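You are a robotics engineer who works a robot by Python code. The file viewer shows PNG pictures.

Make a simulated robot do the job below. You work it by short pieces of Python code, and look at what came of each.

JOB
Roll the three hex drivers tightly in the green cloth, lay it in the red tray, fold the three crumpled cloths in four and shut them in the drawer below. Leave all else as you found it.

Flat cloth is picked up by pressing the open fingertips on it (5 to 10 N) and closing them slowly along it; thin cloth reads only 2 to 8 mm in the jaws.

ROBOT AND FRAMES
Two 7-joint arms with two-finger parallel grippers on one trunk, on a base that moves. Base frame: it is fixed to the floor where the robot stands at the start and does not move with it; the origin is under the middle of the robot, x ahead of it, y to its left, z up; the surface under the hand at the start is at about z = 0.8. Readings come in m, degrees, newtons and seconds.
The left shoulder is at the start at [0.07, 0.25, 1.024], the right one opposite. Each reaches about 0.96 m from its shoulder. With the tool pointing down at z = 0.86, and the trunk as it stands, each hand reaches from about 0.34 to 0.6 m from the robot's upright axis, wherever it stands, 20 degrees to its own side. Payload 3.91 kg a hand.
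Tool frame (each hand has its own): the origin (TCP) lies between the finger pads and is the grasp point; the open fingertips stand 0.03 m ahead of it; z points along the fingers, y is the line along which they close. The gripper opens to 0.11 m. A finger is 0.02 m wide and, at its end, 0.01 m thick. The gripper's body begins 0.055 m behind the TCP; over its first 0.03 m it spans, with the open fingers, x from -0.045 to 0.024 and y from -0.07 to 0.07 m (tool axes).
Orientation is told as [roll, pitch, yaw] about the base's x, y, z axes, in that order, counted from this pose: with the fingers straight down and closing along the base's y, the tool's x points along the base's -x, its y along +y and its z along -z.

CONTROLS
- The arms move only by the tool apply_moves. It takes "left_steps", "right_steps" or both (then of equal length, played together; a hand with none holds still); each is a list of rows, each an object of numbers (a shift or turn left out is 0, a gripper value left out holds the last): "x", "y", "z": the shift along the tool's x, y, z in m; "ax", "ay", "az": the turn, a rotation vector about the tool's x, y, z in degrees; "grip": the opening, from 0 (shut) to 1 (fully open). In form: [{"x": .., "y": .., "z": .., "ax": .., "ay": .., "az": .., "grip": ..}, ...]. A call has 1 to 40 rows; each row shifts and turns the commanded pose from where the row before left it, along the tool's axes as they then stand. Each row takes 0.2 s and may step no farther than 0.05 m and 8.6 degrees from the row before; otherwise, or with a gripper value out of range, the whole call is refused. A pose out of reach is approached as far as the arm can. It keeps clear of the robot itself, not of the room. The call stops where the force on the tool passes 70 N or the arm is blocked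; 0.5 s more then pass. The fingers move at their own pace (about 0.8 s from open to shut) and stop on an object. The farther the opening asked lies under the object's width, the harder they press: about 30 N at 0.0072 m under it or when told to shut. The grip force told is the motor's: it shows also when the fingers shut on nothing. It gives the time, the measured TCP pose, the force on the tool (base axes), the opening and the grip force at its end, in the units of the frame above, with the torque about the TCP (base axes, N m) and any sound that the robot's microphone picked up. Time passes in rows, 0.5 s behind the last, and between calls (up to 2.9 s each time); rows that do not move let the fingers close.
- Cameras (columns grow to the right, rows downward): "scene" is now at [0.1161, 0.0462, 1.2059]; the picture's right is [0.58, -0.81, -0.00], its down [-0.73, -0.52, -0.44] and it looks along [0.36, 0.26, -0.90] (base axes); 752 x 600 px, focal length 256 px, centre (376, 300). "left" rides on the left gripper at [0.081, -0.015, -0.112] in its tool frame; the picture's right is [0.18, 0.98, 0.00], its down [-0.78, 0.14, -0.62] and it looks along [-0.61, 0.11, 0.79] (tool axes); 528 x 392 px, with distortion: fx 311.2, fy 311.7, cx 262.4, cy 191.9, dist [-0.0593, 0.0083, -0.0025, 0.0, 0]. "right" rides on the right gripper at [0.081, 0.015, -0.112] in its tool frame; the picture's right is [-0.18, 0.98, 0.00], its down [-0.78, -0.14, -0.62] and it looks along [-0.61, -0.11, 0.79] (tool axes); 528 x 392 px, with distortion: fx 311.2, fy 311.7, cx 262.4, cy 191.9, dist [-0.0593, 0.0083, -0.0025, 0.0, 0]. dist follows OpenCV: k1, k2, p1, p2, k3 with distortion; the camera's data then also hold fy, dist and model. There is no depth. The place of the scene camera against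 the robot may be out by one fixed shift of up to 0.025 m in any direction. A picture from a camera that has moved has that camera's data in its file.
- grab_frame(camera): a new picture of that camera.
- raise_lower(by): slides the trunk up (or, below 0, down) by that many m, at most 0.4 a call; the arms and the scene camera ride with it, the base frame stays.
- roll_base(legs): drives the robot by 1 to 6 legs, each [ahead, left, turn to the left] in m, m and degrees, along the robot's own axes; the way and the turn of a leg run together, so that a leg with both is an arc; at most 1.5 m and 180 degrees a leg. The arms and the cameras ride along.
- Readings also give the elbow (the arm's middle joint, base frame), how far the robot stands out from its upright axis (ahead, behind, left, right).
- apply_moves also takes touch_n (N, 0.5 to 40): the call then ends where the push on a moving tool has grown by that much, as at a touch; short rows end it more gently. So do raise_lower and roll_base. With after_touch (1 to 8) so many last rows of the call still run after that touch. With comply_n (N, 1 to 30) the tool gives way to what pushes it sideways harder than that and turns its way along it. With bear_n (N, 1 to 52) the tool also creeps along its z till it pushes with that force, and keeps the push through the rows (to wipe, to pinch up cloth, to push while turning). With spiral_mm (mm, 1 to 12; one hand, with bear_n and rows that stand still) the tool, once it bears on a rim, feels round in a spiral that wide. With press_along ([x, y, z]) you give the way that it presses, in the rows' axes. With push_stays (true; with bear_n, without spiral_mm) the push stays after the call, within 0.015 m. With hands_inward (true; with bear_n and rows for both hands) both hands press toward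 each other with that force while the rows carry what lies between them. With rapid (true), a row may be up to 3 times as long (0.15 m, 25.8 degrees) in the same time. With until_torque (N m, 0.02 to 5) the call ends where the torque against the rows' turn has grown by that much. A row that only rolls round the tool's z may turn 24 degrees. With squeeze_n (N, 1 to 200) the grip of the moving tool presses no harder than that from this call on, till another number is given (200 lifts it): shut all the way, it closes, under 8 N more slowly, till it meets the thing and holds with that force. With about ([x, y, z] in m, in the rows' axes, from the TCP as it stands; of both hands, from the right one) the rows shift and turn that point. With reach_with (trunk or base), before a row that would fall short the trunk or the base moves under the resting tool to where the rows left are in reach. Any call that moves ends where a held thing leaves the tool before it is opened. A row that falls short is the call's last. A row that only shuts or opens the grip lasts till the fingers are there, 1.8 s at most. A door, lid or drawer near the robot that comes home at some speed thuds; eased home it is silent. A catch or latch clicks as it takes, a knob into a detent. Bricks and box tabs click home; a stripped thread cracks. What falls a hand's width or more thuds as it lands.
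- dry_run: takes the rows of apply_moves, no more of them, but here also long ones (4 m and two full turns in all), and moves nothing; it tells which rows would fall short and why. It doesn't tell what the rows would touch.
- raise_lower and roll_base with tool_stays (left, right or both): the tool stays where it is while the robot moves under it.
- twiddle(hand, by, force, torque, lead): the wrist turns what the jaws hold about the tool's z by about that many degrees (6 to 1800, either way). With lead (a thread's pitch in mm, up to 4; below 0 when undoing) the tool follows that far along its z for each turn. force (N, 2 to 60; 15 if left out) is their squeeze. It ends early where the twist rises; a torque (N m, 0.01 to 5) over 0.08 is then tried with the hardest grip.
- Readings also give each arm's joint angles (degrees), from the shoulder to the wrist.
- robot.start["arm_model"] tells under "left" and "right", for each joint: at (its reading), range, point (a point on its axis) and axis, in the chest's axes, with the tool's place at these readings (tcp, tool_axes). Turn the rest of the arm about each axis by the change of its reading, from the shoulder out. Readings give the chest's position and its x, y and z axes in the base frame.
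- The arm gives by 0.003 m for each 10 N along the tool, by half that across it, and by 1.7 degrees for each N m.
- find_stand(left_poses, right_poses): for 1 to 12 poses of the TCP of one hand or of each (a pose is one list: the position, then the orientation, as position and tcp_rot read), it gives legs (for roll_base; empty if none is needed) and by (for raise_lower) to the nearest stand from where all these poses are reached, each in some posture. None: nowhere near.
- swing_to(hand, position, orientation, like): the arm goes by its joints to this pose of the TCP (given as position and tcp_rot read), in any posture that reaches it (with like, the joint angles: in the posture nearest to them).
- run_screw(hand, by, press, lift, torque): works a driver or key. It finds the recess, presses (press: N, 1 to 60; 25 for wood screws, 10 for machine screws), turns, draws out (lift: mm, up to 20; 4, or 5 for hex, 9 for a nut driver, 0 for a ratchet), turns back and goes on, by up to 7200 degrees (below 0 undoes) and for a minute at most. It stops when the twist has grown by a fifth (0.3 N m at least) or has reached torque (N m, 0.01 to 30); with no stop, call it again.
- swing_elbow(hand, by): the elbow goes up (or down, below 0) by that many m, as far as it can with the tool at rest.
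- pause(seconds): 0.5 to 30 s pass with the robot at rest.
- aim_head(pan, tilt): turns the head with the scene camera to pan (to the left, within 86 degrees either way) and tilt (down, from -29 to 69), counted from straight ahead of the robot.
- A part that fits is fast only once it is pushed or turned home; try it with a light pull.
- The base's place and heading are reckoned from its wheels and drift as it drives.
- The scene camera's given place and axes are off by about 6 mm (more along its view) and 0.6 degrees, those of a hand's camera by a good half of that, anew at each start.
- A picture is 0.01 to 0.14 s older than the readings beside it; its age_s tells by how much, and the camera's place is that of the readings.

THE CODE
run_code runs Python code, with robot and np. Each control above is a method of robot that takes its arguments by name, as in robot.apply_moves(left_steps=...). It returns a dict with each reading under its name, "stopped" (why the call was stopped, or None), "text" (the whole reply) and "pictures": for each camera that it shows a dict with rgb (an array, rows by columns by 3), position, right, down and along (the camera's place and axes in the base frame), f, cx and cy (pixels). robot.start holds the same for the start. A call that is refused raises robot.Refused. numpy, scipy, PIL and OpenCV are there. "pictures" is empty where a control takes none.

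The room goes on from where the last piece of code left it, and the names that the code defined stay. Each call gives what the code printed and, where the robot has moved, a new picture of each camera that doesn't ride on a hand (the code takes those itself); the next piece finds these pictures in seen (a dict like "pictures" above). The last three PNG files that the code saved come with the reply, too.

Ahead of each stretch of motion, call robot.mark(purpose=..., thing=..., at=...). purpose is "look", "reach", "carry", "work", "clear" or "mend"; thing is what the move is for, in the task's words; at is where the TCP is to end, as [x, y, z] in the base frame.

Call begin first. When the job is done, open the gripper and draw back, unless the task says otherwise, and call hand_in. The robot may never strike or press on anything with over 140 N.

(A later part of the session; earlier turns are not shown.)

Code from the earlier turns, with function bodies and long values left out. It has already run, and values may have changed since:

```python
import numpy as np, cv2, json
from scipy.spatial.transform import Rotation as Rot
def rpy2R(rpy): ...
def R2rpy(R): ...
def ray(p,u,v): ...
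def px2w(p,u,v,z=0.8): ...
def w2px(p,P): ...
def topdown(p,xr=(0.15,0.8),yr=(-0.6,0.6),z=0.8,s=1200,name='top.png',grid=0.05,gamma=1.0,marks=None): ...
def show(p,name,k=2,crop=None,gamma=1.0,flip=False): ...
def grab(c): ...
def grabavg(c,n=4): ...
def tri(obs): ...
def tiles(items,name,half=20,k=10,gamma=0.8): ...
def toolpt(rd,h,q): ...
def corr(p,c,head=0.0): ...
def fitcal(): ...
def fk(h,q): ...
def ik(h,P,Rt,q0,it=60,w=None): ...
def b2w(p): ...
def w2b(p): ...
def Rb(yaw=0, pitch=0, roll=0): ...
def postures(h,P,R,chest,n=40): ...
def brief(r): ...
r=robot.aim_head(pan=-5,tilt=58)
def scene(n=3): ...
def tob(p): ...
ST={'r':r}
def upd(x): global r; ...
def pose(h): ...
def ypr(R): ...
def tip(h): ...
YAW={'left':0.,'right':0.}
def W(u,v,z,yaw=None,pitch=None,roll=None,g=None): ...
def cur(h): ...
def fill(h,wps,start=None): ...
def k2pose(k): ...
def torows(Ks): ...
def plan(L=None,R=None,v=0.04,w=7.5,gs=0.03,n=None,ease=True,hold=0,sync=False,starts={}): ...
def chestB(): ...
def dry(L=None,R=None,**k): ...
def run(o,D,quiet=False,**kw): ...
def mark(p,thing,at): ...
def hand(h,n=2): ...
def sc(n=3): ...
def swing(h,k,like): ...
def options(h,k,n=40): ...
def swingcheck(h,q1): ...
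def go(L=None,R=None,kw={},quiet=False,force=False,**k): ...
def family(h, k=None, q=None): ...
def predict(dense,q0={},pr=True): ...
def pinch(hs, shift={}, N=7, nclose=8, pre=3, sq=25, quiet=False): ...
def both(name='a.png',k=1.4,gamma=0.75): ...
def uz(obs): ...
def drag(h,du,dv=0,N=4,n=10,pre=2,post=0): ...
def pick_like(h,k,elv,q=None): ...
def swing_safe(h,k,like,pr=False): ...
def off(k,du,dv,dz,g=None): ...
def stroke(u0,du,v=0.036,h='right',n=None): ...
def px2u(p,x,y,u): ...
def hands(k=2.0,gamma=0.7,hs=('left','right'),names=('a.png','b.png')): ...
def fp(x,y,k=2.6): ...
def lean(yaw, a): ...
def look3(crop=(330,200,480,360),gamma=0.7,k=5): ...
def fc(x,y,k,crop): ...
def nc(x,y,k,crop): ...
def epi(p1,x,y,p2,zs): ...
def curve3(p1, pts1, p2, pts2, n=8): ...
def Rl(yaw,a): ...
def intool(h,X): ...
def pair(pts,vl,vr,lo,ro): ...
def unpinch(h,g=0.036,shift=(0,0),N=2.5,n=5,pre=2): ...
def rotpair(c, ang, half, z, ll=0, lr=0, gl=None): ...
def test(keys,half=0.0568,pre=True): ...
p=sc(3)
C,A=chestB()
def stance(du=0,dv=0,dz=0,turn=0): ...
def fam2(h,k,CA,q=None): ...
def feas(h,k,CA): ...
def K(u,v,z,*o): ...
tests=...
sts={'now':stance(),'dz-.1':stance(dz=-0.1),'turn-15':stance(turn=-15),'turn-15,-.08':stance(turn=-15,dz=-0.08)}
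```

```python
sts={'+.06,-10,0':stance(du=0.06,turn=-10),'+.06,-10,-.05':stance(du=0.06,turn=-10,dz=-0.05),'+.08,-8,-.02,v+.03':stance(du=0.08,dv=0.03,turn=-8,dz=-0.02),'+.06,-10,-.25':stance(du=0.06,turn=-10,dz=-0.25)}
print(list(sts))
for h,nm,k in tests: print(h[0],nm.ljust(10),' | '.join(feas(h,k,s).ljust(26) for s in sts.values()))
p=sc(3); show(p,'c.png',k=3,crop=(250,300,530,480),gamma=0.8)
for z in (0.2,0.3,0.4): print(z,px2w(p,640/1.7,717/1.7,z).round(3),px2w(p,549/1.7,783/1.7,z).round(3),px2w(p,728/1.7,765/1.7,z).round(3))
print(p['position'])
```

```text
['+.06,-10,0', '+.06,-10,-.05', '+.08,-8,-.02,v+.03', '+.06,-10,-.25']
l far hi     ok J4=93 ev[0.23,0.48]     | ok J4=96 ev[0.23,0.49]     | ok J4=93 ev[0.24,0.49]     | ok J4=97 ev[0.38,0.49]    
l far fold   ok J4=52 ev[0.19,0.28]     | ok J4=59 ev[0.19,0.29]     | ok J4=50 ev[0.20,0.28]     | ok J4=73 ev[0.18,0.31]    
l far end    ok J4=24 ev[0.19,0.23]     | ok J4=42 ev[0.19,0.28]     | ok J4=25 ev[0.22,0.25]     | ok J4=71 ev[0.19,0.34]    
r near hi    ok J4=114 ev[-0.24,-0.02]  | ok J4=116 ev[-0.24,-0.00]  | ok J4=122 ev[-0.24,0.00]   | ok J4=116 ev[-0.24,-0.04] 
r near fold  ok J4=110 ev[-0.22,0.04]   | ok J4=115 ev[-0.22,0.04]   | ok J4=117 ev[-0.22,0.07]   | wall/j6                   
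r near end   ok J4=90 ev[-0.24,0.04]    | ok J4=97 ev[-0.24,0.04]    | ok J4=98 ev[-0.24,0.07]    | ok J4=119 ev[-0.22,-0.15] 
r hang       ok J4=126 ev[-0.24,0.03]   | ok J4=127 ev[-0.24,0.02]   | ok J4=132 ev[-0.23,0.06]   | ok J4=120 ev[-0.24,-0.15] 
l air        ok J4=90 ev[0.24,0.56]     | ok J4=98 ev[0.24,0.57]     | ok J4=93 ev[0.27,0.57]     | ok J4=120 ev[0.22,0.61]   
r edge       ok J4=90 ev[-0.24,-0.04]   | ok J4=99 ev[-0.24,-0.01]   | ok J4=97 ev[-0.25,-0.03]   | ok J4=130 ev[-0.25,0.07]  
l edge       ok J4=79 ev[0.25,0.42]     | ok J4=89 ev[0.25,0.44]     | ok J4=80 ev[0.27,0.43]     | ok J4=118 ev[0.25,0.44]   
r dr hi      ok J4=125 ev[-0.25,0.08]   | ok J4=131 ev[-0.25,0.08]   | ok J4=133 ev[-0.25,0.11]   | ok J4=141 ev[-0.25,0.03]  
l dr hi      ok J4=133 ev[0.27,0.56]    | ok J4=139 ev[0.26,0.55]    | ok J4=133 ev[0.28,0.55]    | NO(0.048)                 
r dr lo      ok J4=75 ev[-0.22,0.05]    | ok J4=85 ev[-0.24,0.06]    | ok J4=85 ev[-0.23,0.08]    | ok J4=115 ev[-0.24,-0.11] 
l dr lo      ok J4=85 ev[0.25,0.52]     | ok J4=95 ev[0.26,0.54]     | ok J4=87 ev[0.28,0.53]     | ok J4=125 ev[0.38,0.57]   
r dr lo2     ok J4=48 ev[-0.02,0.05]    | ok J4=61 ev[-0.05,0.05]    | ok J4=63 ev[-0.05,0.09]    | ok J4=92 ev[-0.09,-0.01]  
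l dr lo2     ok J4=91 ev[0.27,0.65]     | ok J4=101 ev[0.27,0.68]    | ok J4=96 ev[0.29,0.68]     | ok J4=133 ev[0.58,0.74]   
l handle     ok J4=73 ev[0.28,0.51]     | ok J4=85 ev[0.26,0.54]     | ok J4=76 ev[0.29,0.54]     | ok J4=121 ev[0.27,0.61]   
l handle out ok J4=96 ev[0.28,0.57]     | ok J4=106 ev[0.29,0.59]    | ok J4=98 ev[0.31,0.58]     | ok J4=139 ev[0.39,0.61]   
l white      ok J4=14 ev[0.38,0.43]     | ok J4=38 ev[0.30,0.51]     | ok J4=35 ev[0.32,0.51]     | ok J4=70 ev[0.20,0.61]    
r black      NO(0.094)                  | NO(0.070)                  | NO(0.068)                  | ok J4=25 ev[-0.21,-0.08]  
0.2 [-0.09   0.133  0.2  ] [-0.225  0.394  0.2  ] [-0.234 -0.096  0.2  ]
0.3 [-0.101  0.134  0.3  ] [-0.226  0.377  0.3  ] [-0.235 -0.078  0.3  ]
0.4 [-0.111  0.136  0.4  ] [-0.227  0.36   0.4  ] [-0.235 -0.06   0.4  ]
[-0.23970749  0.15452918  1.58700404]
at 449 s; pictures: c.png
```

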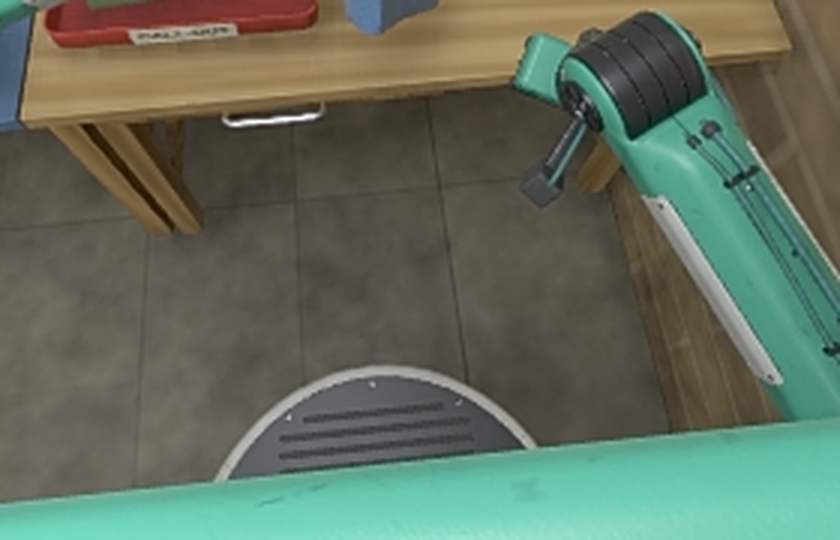

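```python
mark('carry','blue cloth',[0.246,0.02,1.02])
upd(robot.roll_base(legs=[[0.06,0.0,-10]])); 
upd(robot.raise_lower(by=-0.04)); brief(r)
YAW['left']-=10; YAW['right']-=10
print(cur('left').round(3),cur('right').round(3))
p=sc(3); topdown(p,(0.05,0.8),(-0.42,0.56),0.801,1100,'c.png',0.05,0.8)
hands(2.0,0.7)
```

```text
t=452.1 stop=None base=[-0.2985, 0.1901, -18.6] chest z=1.3829
 left: P[0.2289 0.0199 1.0439] tip[0.2404 0.0125 1.0172] rpy[  25.6    8.9 -140.5] F[-0.2 -0.  -0.2] op=0.0033 gf=29.8 el[0.11 0.43 1.14] q[ 50  18 -70 104  33 -86 -59]
 right: P[ 0.0617 -0.1188  0.9083] tip[ 0.0726 -0.1209  0.8804] rpy[ 10.4 -19.1 -40. ] F[ 0.6 -0.4 -0.5] op=0.0486 gf=0.0 el[-0.36 -0.2   1.  ] q[ -8  15 -21 121   2 -87  53]
  | stops so far: 1
[ 2.4000e-01  1.3000e-02  1.0170e+00 -1.3960e+02 -2.3234e+01 -1.4162e+01
  0.0000e+00] [  0.073  -0.121   0.88  -37.505 -21.311  -3.933   0.05 ]
at 453 s; pictures: scene, c.png, a.png, b.png
```

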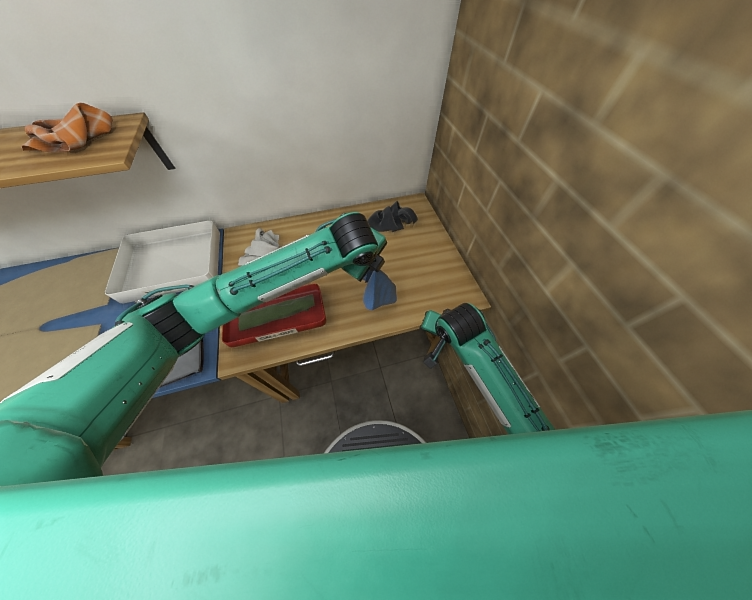

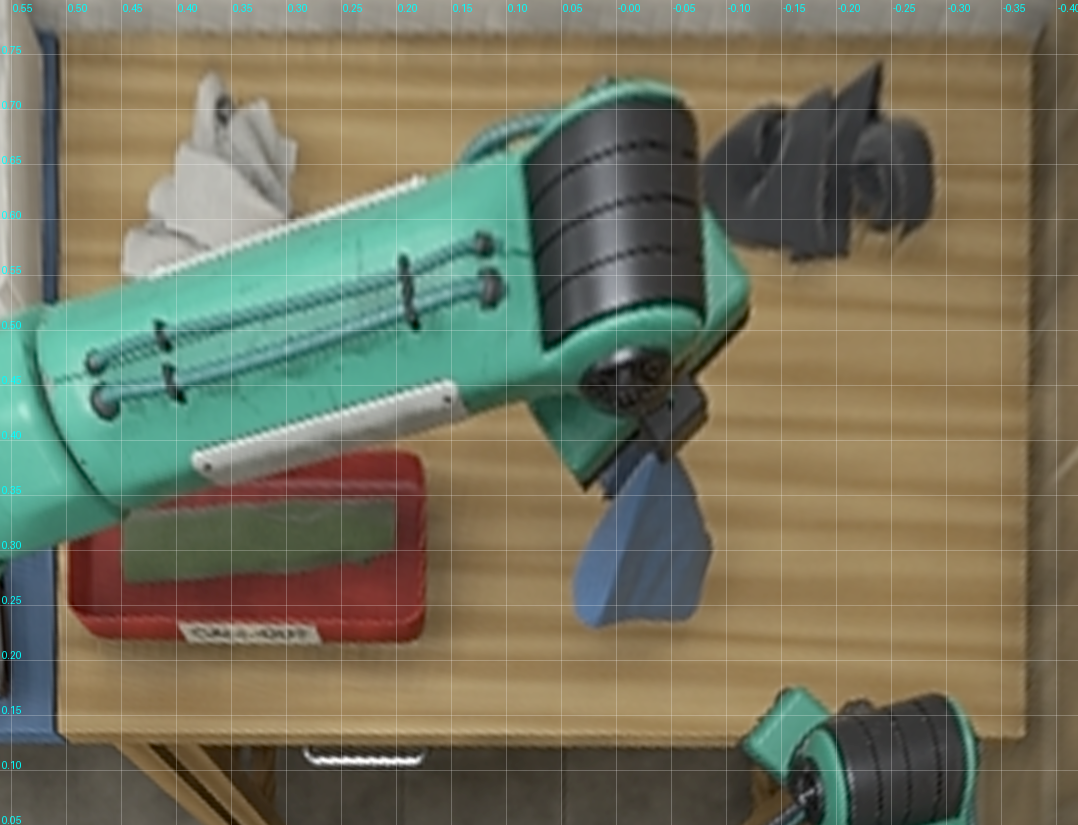

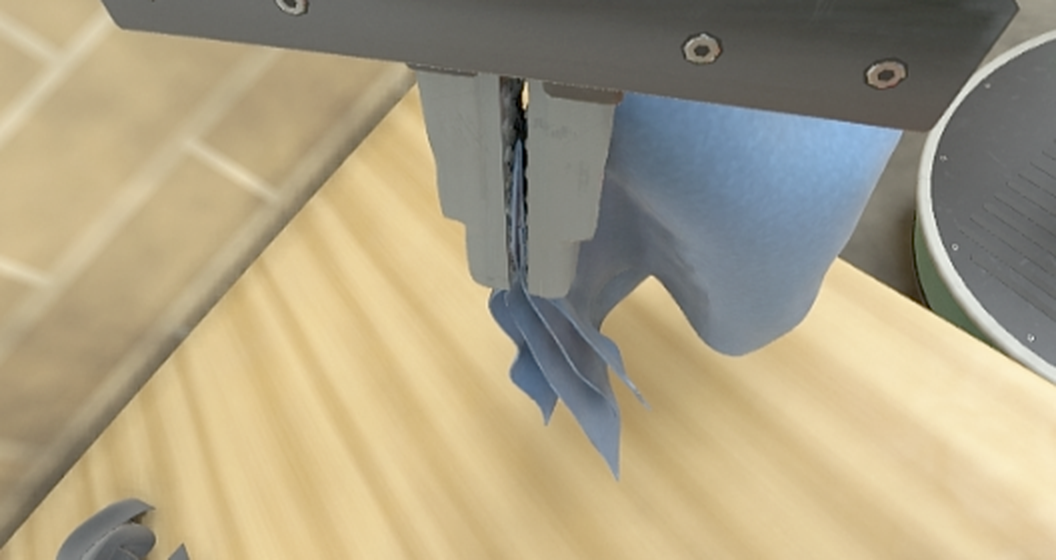

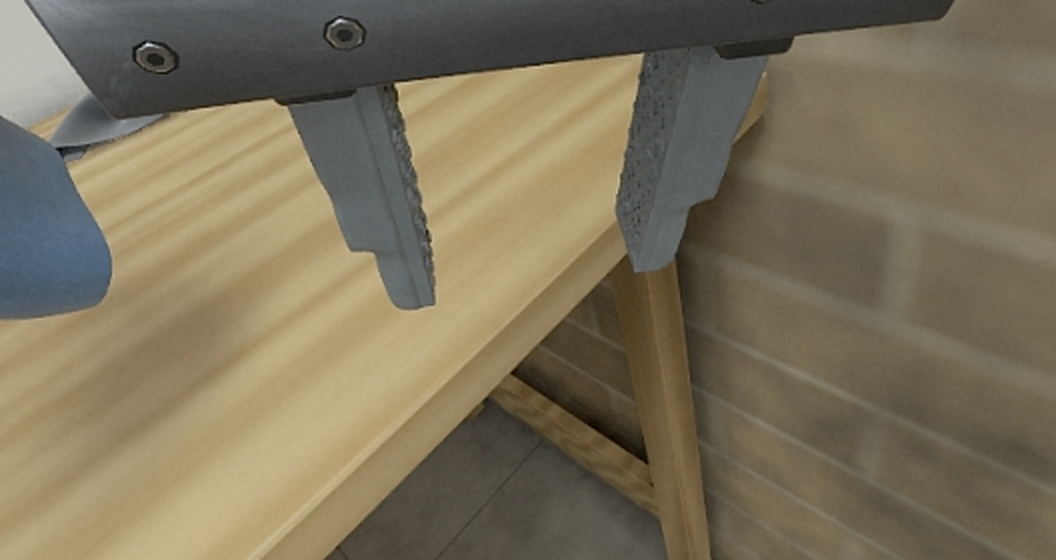

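```python
np.set_printoptions(suppress=True)
L=[W(0.27,0.04,1.06,-70,-18,-8),W(0.29,0.05,1.07,0,-10,0)]
R=[W(0.09,-0.06,0.91,-18,-42,0),W(0.14,0.02,0.94,*lean(3,-64),0.042)]
dry(L,R)
```

```text
21 rows: every row is in reach
 model left err 0.0002 elbow v 0.32 0.43 zmin 1.09 j6 114 end [0.09 0.34 1.12] [  47.    5.  -44.   90.   29. -114.   58.]
 model right err 0.0002 elbow v -0.22 -0.19 zmin 1.0 j6 88 end [-0.36 -0.19  1.  ] [ -9.  15. -42. 116. -35. -47.  44.]
  shelf distance 0.417
at 453 s; pictures: scene
```

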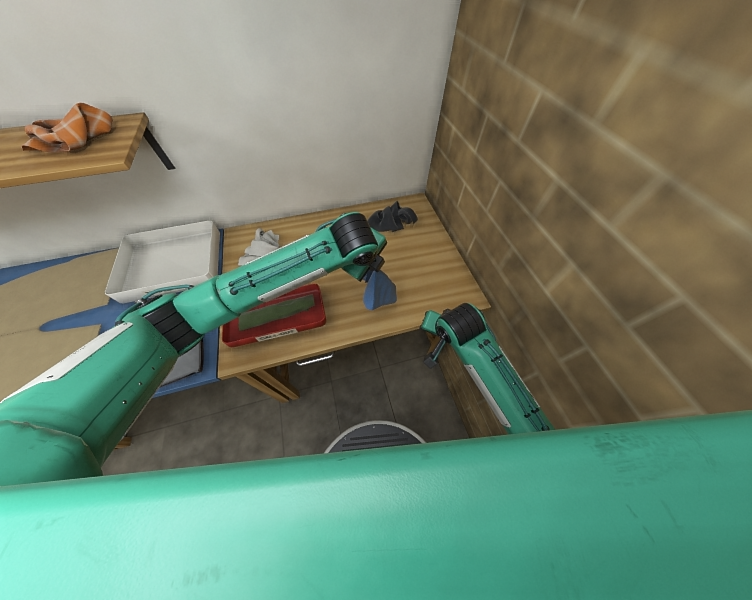

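```python
L=[W(0.265,0.03,1.045,-70,-18,-12),W(0.28,0.04,1.055,0,-12,-10)]
R=[W(0.09,-0.06,0.90,-18,-42,0),W(0.14,0.01,0.925,*lean(3,-64),0.042)]
mark('reach','corner of the blue cloth',[0.14,0.01,0.925])
go(L,R,hold=6)
p=sc(3); ST['sc']=p; show(p,'c.png',k=6,crop=(320,230,460,370),gamma=0.7)
hands(2.0,0.7)
```

```text
t=458.2 stop=None base=[-0.2985, 0.1901, -18.6] chest z=1.383
 left: P[0.2743 0.0453 1.0829] tip[0.2805 0.0401 1.054 ] rpy[ -9.9 -12.1  -0. ] F[-0.3 -0.5 -0.3] op=0.003 gf=29.8 el[0.02 0.3  1.06] q[  34   -3  -29   96   15 -111   45]
 right: P[0.1131 0.0082 0.9383] tip[0.14   0.0096 0.9252] rpy[  0.4 -64.1   2.6] F[ 0.5 -1.9 -0.9] op=0.0426 gf=0.1 el[-0.37 -0.19  1.  ] q[-11  15 -40 115 -35 -43  45]
  | left joints allow a turn about the tool's z of: [260.0, -40.0]
  | right joints allow a turn about the tool's z of: [80.0, -310.0]
  | stops so far: 1
at 458 s; pictures: scene, c.png, a.png, b.png
```

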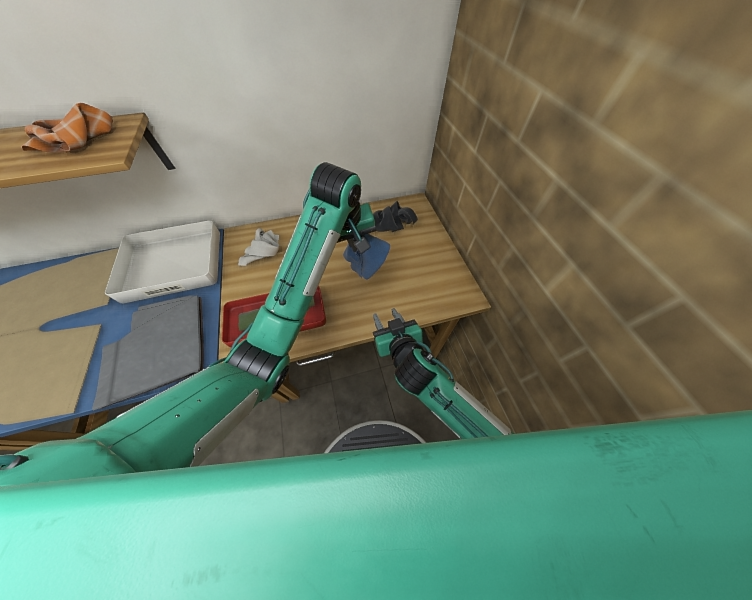

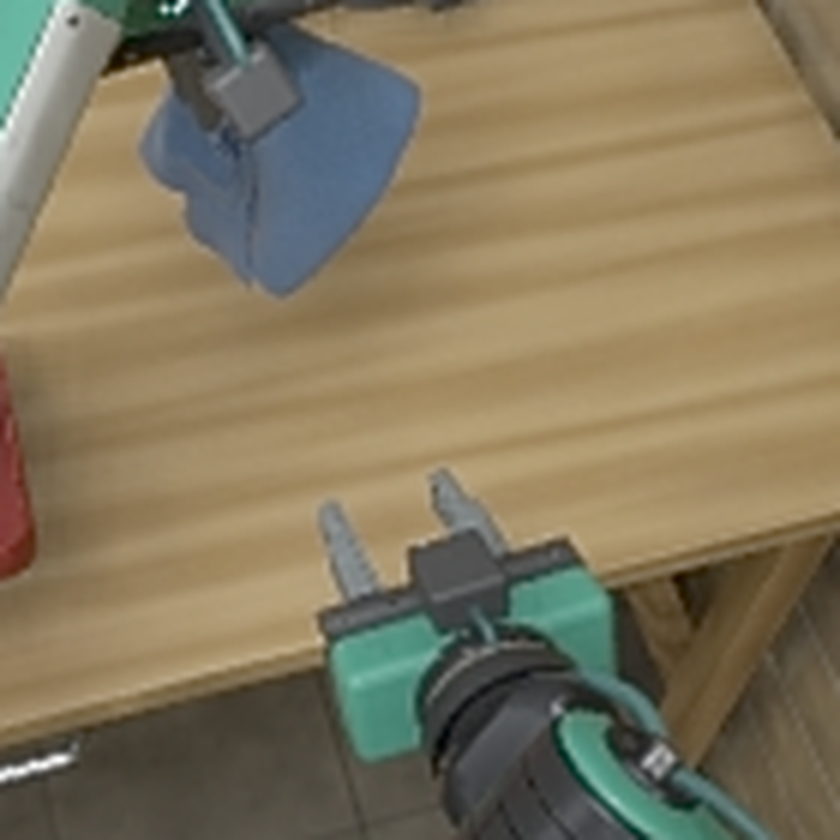

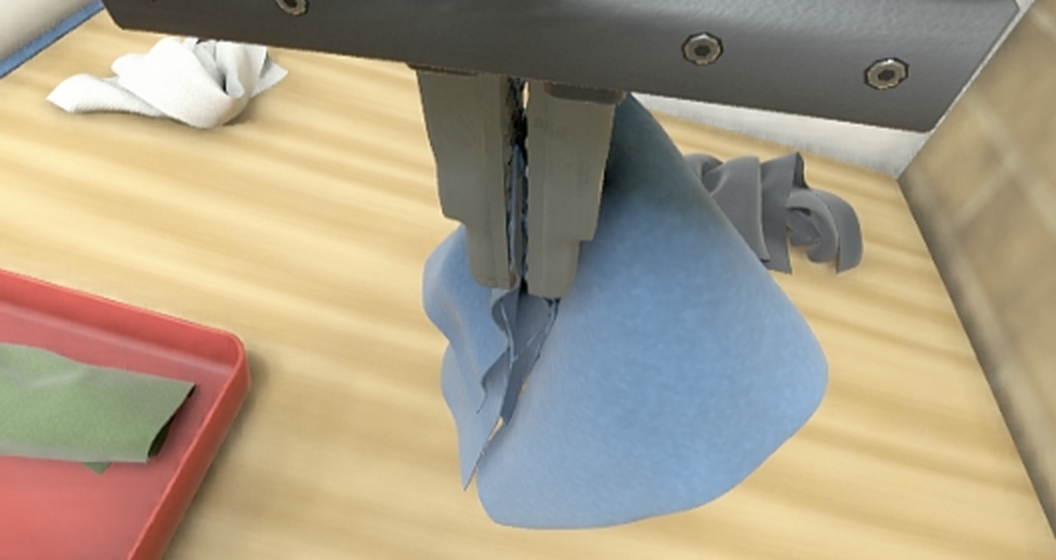

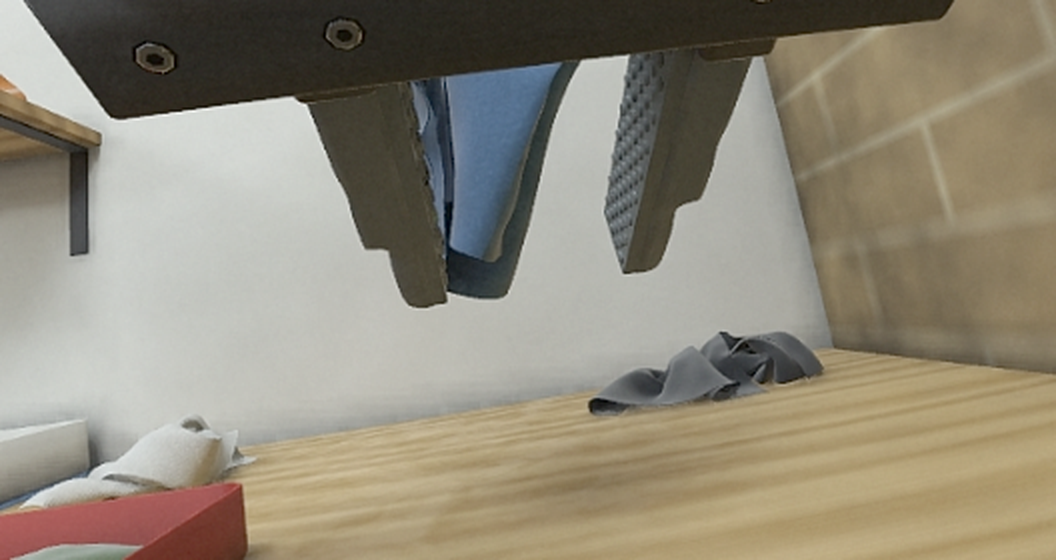

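```python
pl=hand('left',4); pr=hand('right',4); p=sc(6)
cl=(220,0,340,150); cr=(220,100,340,250); cs=(335,235,400,290)
show(pl,'a.png',k=7,crop=cl,gamma=0.8,flip=True); show(pr,'b.png',k=7,crop=cr,gamma=0.55,flip=True); show(p,'c.png',k=14,crop=cs,gamma=0.7)
```

```text
at 458 s; pictures: a.png, b.png, c.png
```

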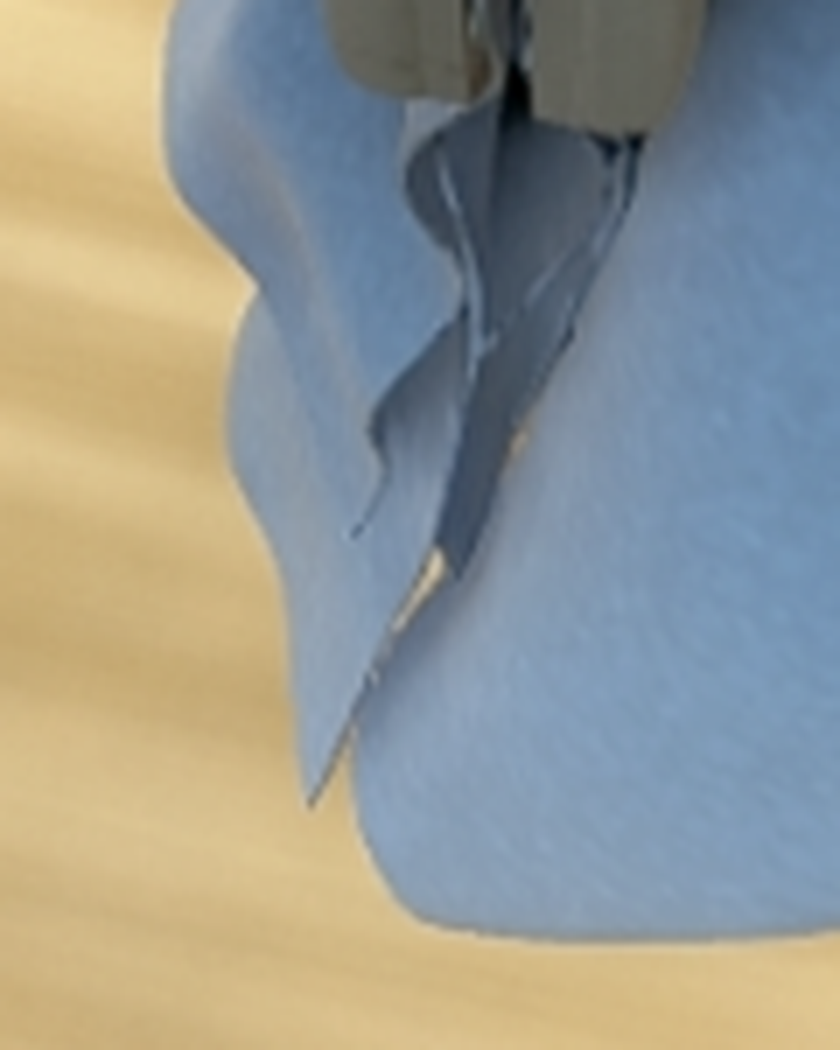

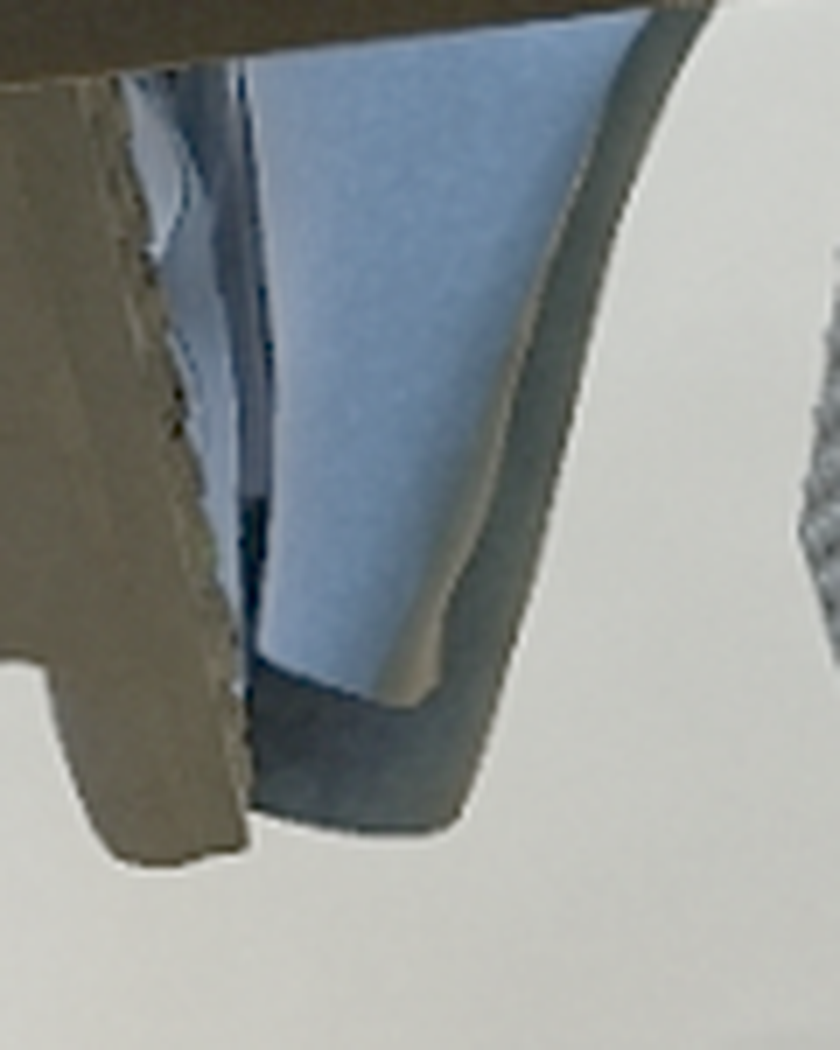

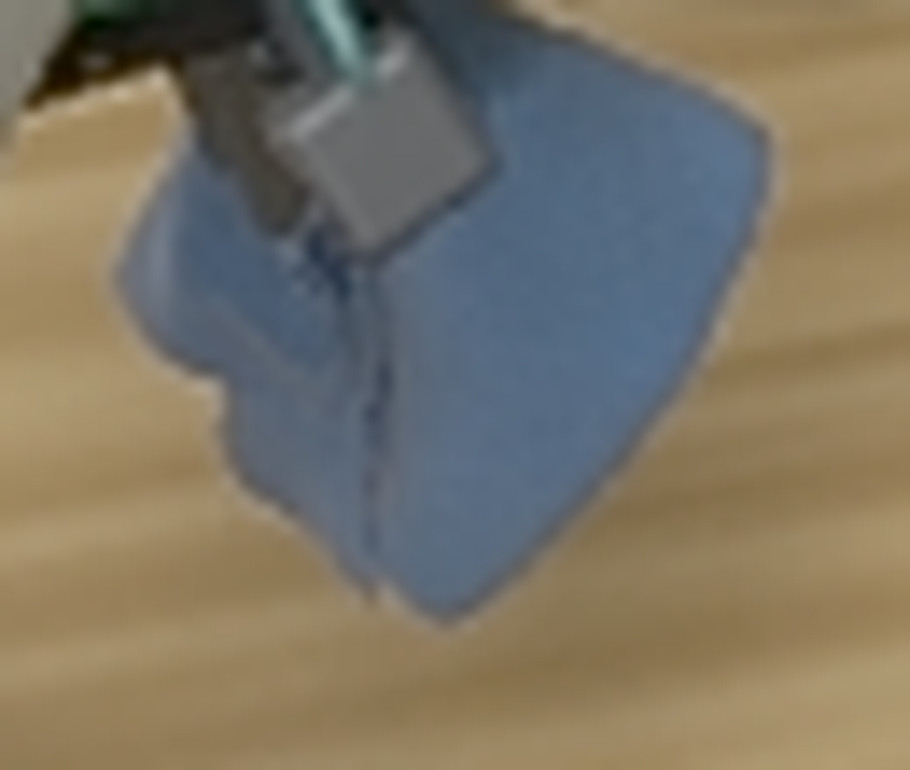

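```python
X,e=tri([(pl,*fc(310,808,7,cl)),(p,*nc(376,606,14,cs))]); print('corner',X.round(4),e, 'in right pic',(np.array([cr[2],cr[3]])-w2px(pr,X))*7)
Y,e=tri([(pl,*fc(420,925,7,cl)),(p,*nc(440,625,14,cs))]); print('bulge',Y.round(4),e,(np.array([cr[2],cr[3]])-w2px(pr,Y))*7)
Y,e=tri([(pl,*fc(420,925,7,cl)),(pr,*fc(385,705,7,cr))]); print('bulge',Y.round(4),e)
Y,e=tri([(pl,*fc(355,537,7,cl)),(pr,*fc(155,255,7,cr))]); print('upper corner',Y.round(4),e)
Y,e=tri([(pl,*fc(457,578,7,cl)),(pr,*fc(262,497,7,cr))]); print('3rd corner',Y.round(4),e)
print(curve3(pl,[fc(*a,7,cl) for a in [(310,808),(375,675),(437,540),(478,370)]],pr,[fc(*a,7,cr) for a in [(245,760),(240,600),(238,400),(215,230),(190,100)]],5).round(4))
print(curve3(pl,[fc(*a,7,cl) for a in [(310,808),(290,640),(270,550),(228,440),(245,310)]],p,[nc(*a,14,cs) for a in [(376,606),(300,525),(232,465),(218,385)]],6).round(4))
print(tip('left'))
```

```text
corner [0.2683 0.0381 0.9324] [array([-1.5, -0.9]), array([-0.4, -0. ])] in right pic [301.92586514 755.44053313]
bulge [0.2596 0.0252 0.932 ] [array([-0.2, -0.1]), array([-0.1,  0. ])] [396.2832663  738.86600911]
bulge [0.258  0.0259 0.9364] [array([ 0.1, -0. ]), array([-0.1,  0. ])]
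upper corner [0.263  0.0459 1.0023] [array([3.7, 0.4]), array([-2.3,  0.5])]
3rd corner [0.2783 0.0354 0.9699] [array([5.5, 0.7]), array([-3.9,  1. ])]
[[0.2559 0.0408 0.9642 0.0345]
 [0.2584 0.0392 0.9829 0.0128]
 [0.2508 0.0393 1.0191 0.2594]
 [0.2587 0.0391 1.0221 1.9627]
 [0.267  0.0394 1.0253 2.7691]]
[[0.265  0.0398 0.9415 0.0357]
 [0.2759 0.0434 0.9398 0.044 ]
 [0.2869 0.0475 0.939  0.0366]
 [0.2966 0.0533 0.9406 0.0237]
 [0.3065 0.0587 0.943  0.0059]
 [0.3057 0.0595 0.9656 0.0014]]
[0.28053972 0.0401347  1.0540033 ]
at 458 s; pictures: none, as the robot has not moved
```

```python
L=[W(0.28,0.045,1.05,0,-16,16)]
R=[W(0.205,0.035,0.945,*lean(3,-66),0.042)]
dry(L,R)
go(L,R,hold=10)
pl=hand('left',4); pr=hand('right',4); p=sc(6)
cl=(200,0,340,170); cr=(180,70,340,250); cs=(335,235,400,300)
show(pl,'a.png',k=6,crop=cl,gamma=0.8,flip=True); show(pr,'b.png',k=6,crop=cr,gamma=0.55,flip=True); show(p,'c.png',k=14,crop=cs,gamma=0.7)
```

```text
5 rows: every row is in reach
 model left err 0.0001 elbow v 0.3 0.34 zmin 1.06 j6 114 end [0.14 0.34 1.19] [  59.    6.  -69.   84.   37. -114.   75.]
 model right err 0.0001 elbow v -0.2 -0.17 zmin 0.99 j6 45 end [-0.31 -0.17  0.99] [ -2.  10. -41. 108. -33. -45.  43.]
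  shelf distance 0.411
t=461.4 stop=None base=[-0.2985, 0.1901, -18.6] chest z=1.3831
 left: P[0.2718 0.0368 1.0779] tip[0.2798 0.045  1.0501] rpy[ 15.8 -15.9  -0.2] F[-0.4 -0.7 -0.5] op=0.003 gf=30.2 el[0.13 0.34 1.18] q[  58    6  -66   85   35 -116   74]
 right: P[0.1776 0.0341 0.9574] tip[0.2049 0.0354 0.9452] rpy[ -0.3 -65.9   3.2] F[ 0.3 -1.7 -0.7] op=0.0426 gf=0.0 el[-0.31 -0.17  0.99] q[ -2   9 -41 109 -33 -45  42]
  | left joints allow a turn about the tool's z of: [260.0, -90.0]
  | right joints allow a turn about the tool's z of: [60.0, -310.0]
  | stops so far: 1
at 461 s; pictures: scene, a.png, b.png, c.png
```

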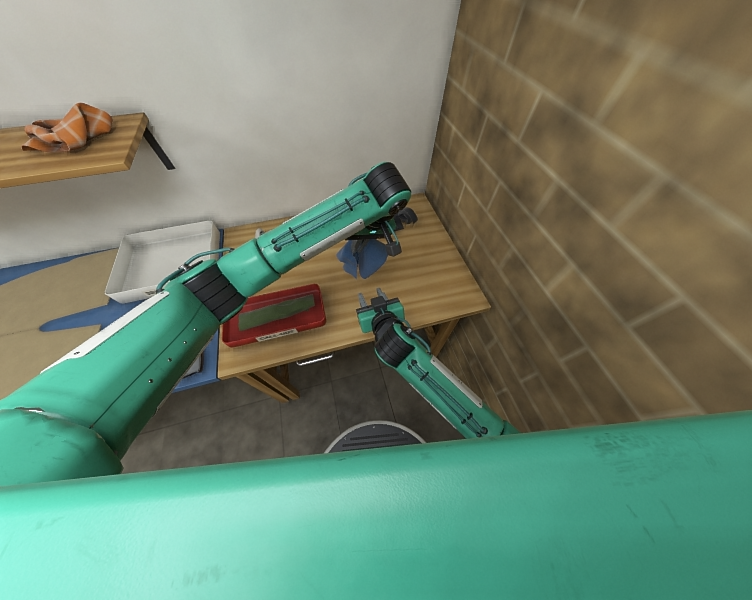

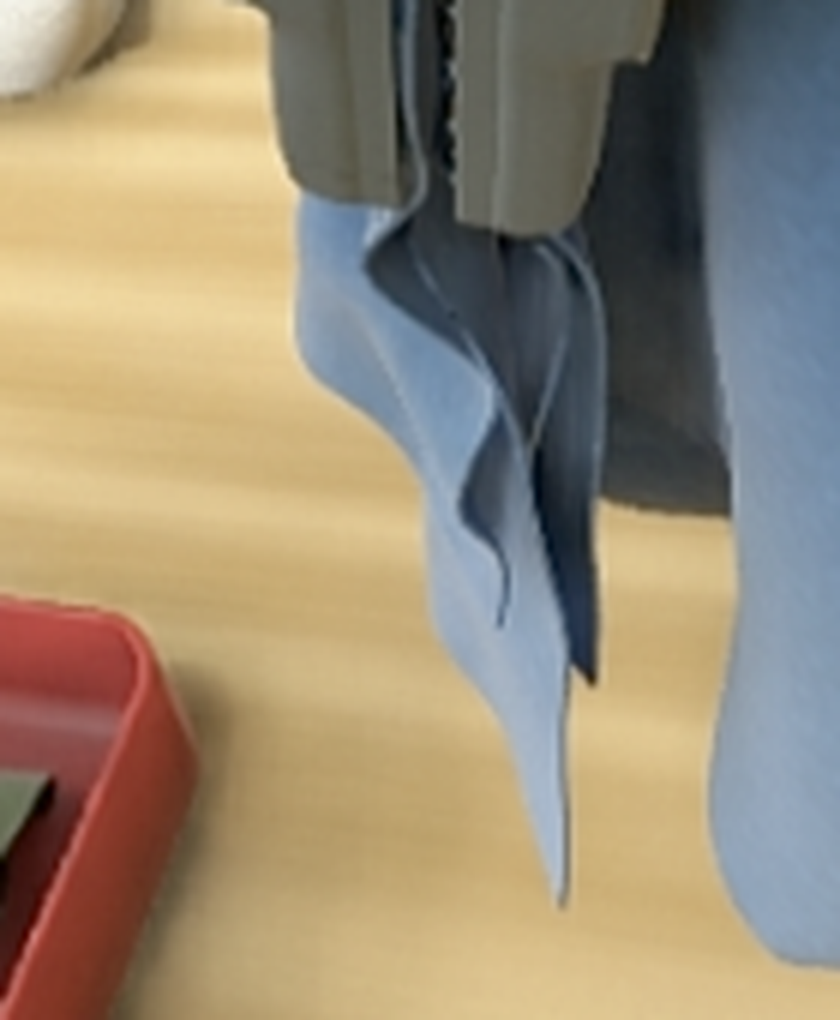

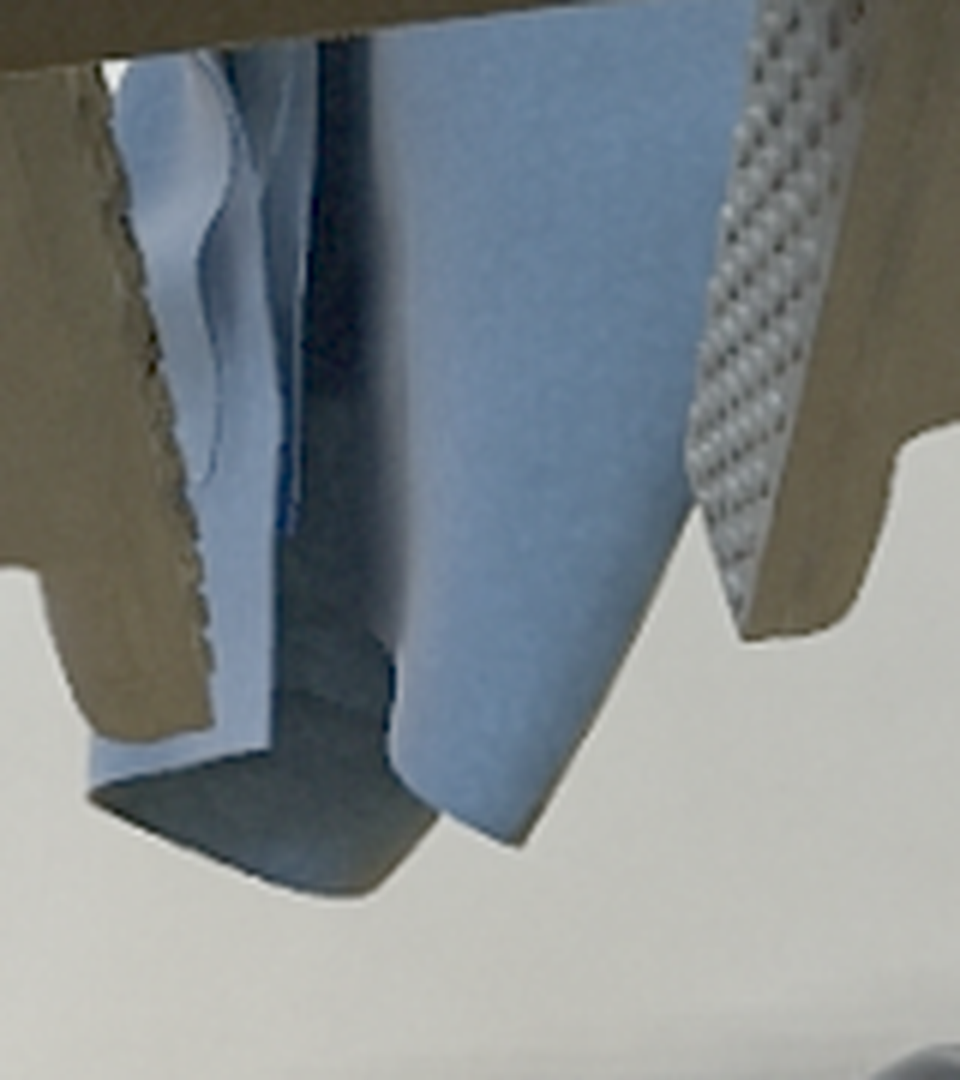

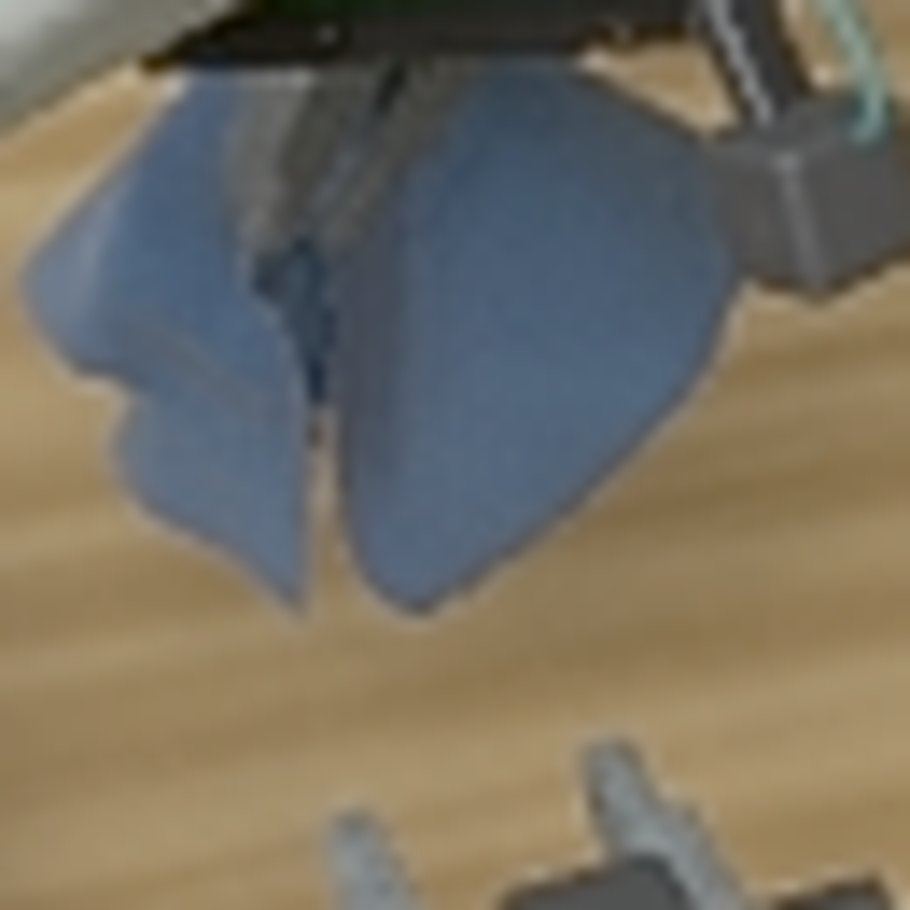

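```python
a=(pl,*fc(562,910,6,cl)); b=(pr,*fc(270,748,6,cr)); c=(p,*nc(303,617,14,cs))
for o in ([a,b],[b,c],[a,c],[a,b,c]):
    X,e=tri(o); print(X.round(4),e)
print('edge',curve3(pl,[fc(*a,6,cl) for a in [(562,910),(568,780),(566,630),(528,470)]],pr,[fc(*a,6,cr) for a in [(270,748),(275,550),(278,400),(260,180)]],5).round(4))
print('hem',curve3(pl,[fc(*a,6,cl) for a in [(562,910),(500,720),(440,650)]],pr,[fc(*a,6,cr) for a in [(270,748),(180,768),(90,790)]],4).round(4))
print('bulge',curve3(pl,[fc(*a,6,cl) for a in [(740,925),(710,800),(735,600),(725,420)]],pr,[fc(*a,6,cr) for a in [(400,775),(390,700),(375,600),(380,300),(370,50)]],4).round(4))
print('other corners',tri([(pl,*fc(594,686,6,cl)),(pr,*fc(285,538,6,cr))]),tri([(pl,*fc(498,628,6,cl)),(pr,*fc(197,488,6,cr))]))
# where do my own pad corners sit in the right picture
P,Rr=pose('right')
for sy in (-1,1):
    for sx in (1,-1):
        print(sy,sx,((np.array([cr[2],cr[3]])-w2px(pr,P+Rr@np.array([sx*0.009,sy*0.0213,0.03])))*6).round())
```

```text
[0.267  0.0572 0.9375] [array([3.4, 0.6]), array([-3.4, -0.3])]
[0.2646 0.0563 0.9385] [array([-4.1,  1.3]), array([-1. ,  0.4])]
[0.2654 0.0537 0.9393] [array([-0.4, -1.1]), array([-0.2, -0.2])]
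[0.266  0.0558 0.938 ] [array([ 1.8, -0.8]), array([-5.2,  0.7]), array([-0.9,  0.1])]
edge [[0.267  0.0572 0.9375 6.3173]
 [0.2802 0.0587 0.9382 4.6958]
 [0.2945 0.0606 0.939  2.3048]
 [0.2993 0.0593 0.9554 0.0188]
 [0.289  0.0534 0.9904 0.0305]]
hem [[0.267  0.0572 0.9375 6.3173]
 [0.2771 0.0605 0.9385 0.0056]
 [0.2885 0.0671 0.9387 0.0363]
 [0.2983 0.0781 0.9384 0.0166]]
bulge [[ 0.2712  0.0399  0.9317 12.9227]
 [ 0.2909  0.0428  0.9325  5.2815]
 [ 0.3152  0.0433  0.933   4.2508]
 [ 0.3397  0.0453  0.9378  0.0148]]
other corners (array([0.28028357, 0.05197629, 0.96386475]), [array([4.4, 0.7]), array([-3.9, -0.4])]) (array([0.28113114, 0.06222707, 0.97208174]), [array([4.7, 0.5]), array([-4.2, -0.6])])
-1 1 [736. 652.]
-1 -1 [684. 481.]
1 1 [245. 732.]
1 -1 [223. 552.]
at 461 s; pictures: none, as the robot has not moved
```

```python
mark('reach','corner of the blue cloth',[0.283,0.07,0.945])
go(None,[W(0.24,0.066,0.949,*lean(6,-67),0.03),W(0.283,0.071,0.9445,*lean(6,-67),0.03)],v=0.02,hold=2)
pl=hand('left',3); pr=hand('right',3)
cl=(180,0,360,170); cr=(170,70,350,250)
show(pl,'a.png',k=5,crop=cl,gamma=0.8,flip=True); show(pr,'b.png',k=5,crop=cr,gamma=0.55,flip=True)
```

```text
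t=463.2 stop=None base=[-0.2985, 0.1901, -18.6] chest z=1.3832
 left: P[0.2718 0.0375 1.078 ] tip[0.2798 0.0455 1.0502] rpy[ 15.7 -15.9  -0.2] F[-0.3 -0.8 -0.2] op=0.003 gf=29.7 el[0.13 0.34 1.18] q[  58    6  -66   85   35 -116   74]
 right: P[0.2555 0.0682 0.9557] tip[0.2829 0.0712 0.9439] rpy[  0.3 -66.8   5.8] F[ 0.5 -1.8 -1.2] op=0.0297 gf=0.1 el[-0.23 -0.14  0.99] q[  8   4 -42  97 -29 -42  41]
  | right joints allow a turn about the tool's z of: [50.0, -310.0]
  | stops so far: 1
at 463 s; pictures: scene, a.png, b.png
```

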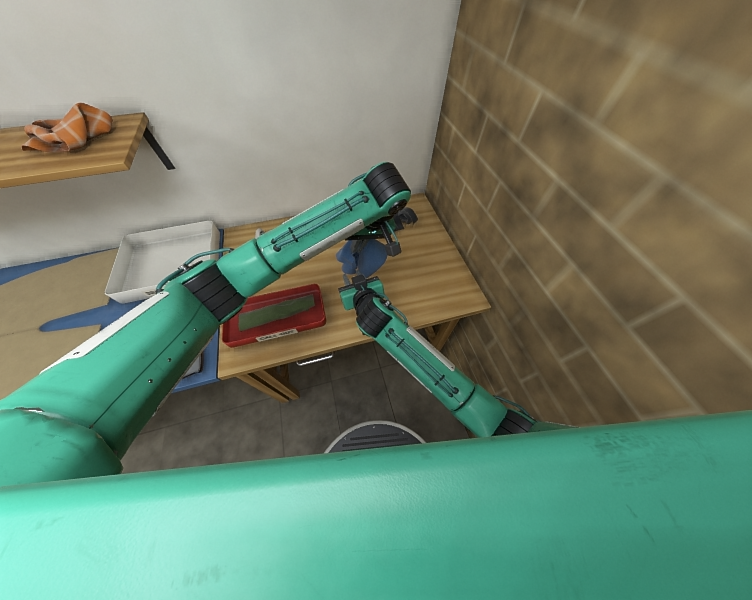

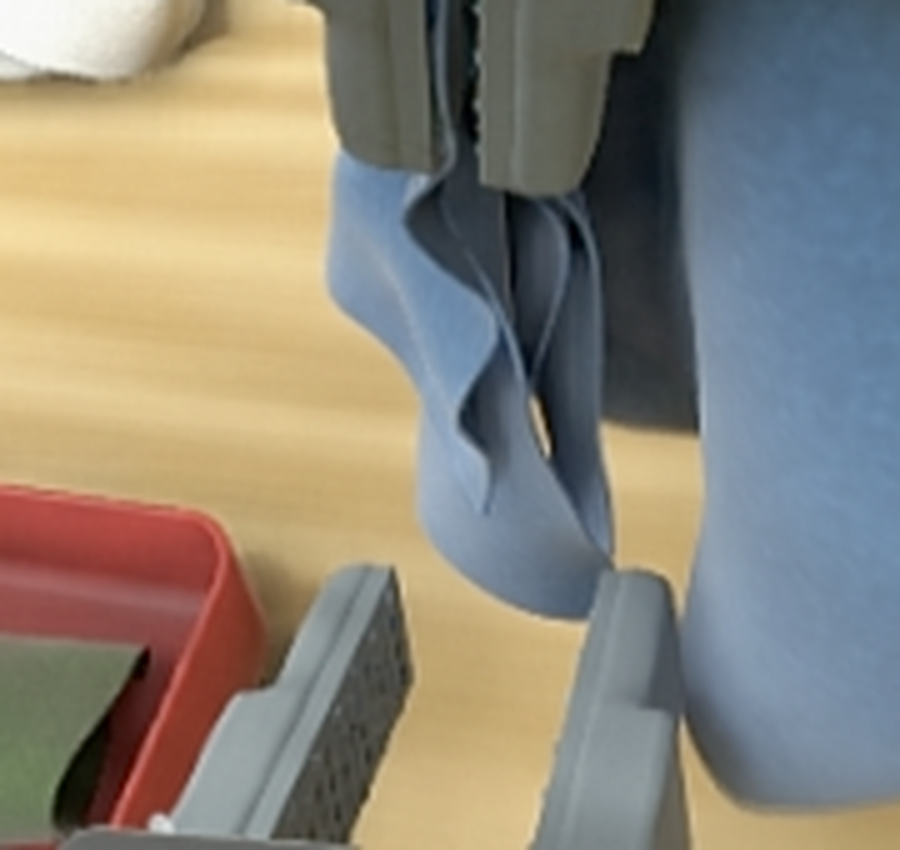

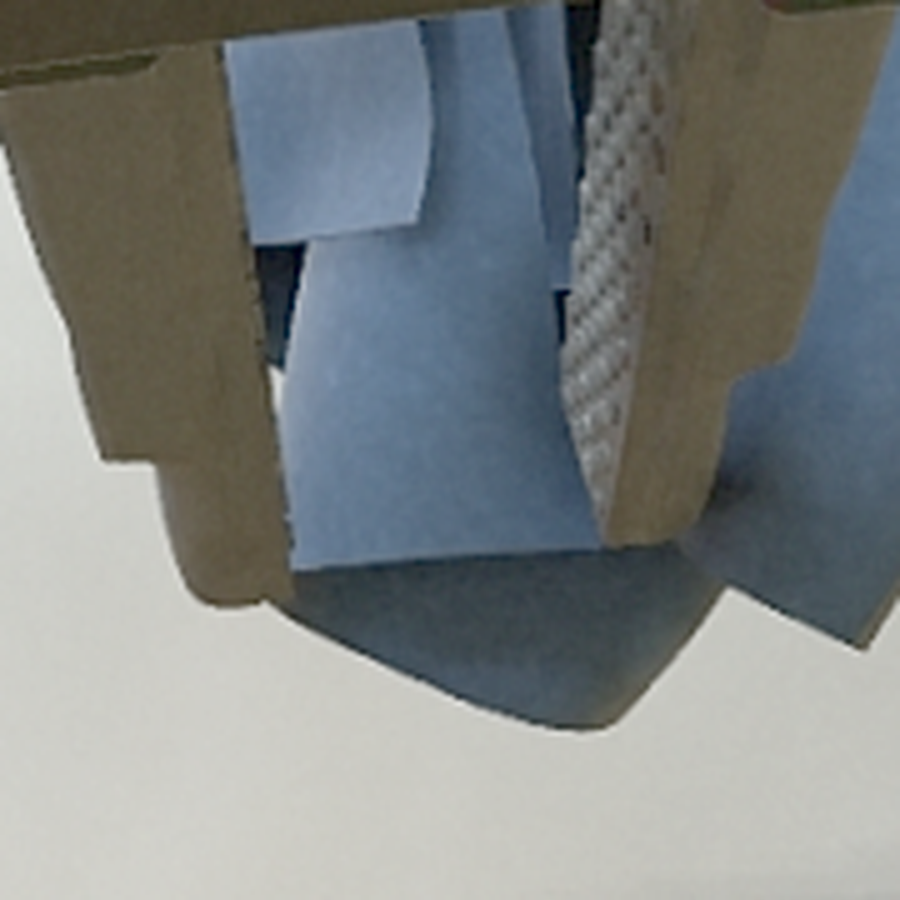

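```python
P,Rr=pose('right')
for sy in (-1,1):
    for sx in (1,-1):
        X=P+Rr@np.array([sx*0.009,sy*0.0148,0.03])
        print(sy,sx,X.round(4),'L',((np.array([cl[2],cl[3]])-w2px(pl,X))*5).round(),'R',((np.array([cr[2],cr[3]])-w2px(pr,X))*5).round())
print(tri([(pl,*fc(392,567,5,cl)),(pr,*fc(275,400,5,cr))]))
print(tri([(pl,*fc(600,572,5,cl)),(pr,*fc(562,380,5,cr))]))
```

```text
-1 1 [0.2809 0.0561 0.9356] L [585. 673.] R [603. 553.]
-1 -1 [0.288  0.0568 0.9521] L [571. 566.] R [563. 409.]
1 1 [0.2778 0.0855 0.9356] L [395. 668.] R [317. 600.]
1 -1 [0.2849 0.0863 0.9522] L [378. 564.] R [295. 450.]
(array([0.28219651, 0.08483391, 0.95650075]), [array([3.6, 0.5]), array([-4.9, -0.9])])
(array([0.28661578, 0.054158  , 0.95440057]), [array([3.3, 1. ]), array([-4.3, -0.5])])
at 463 s; pictures: none, as the robot has not moved
```

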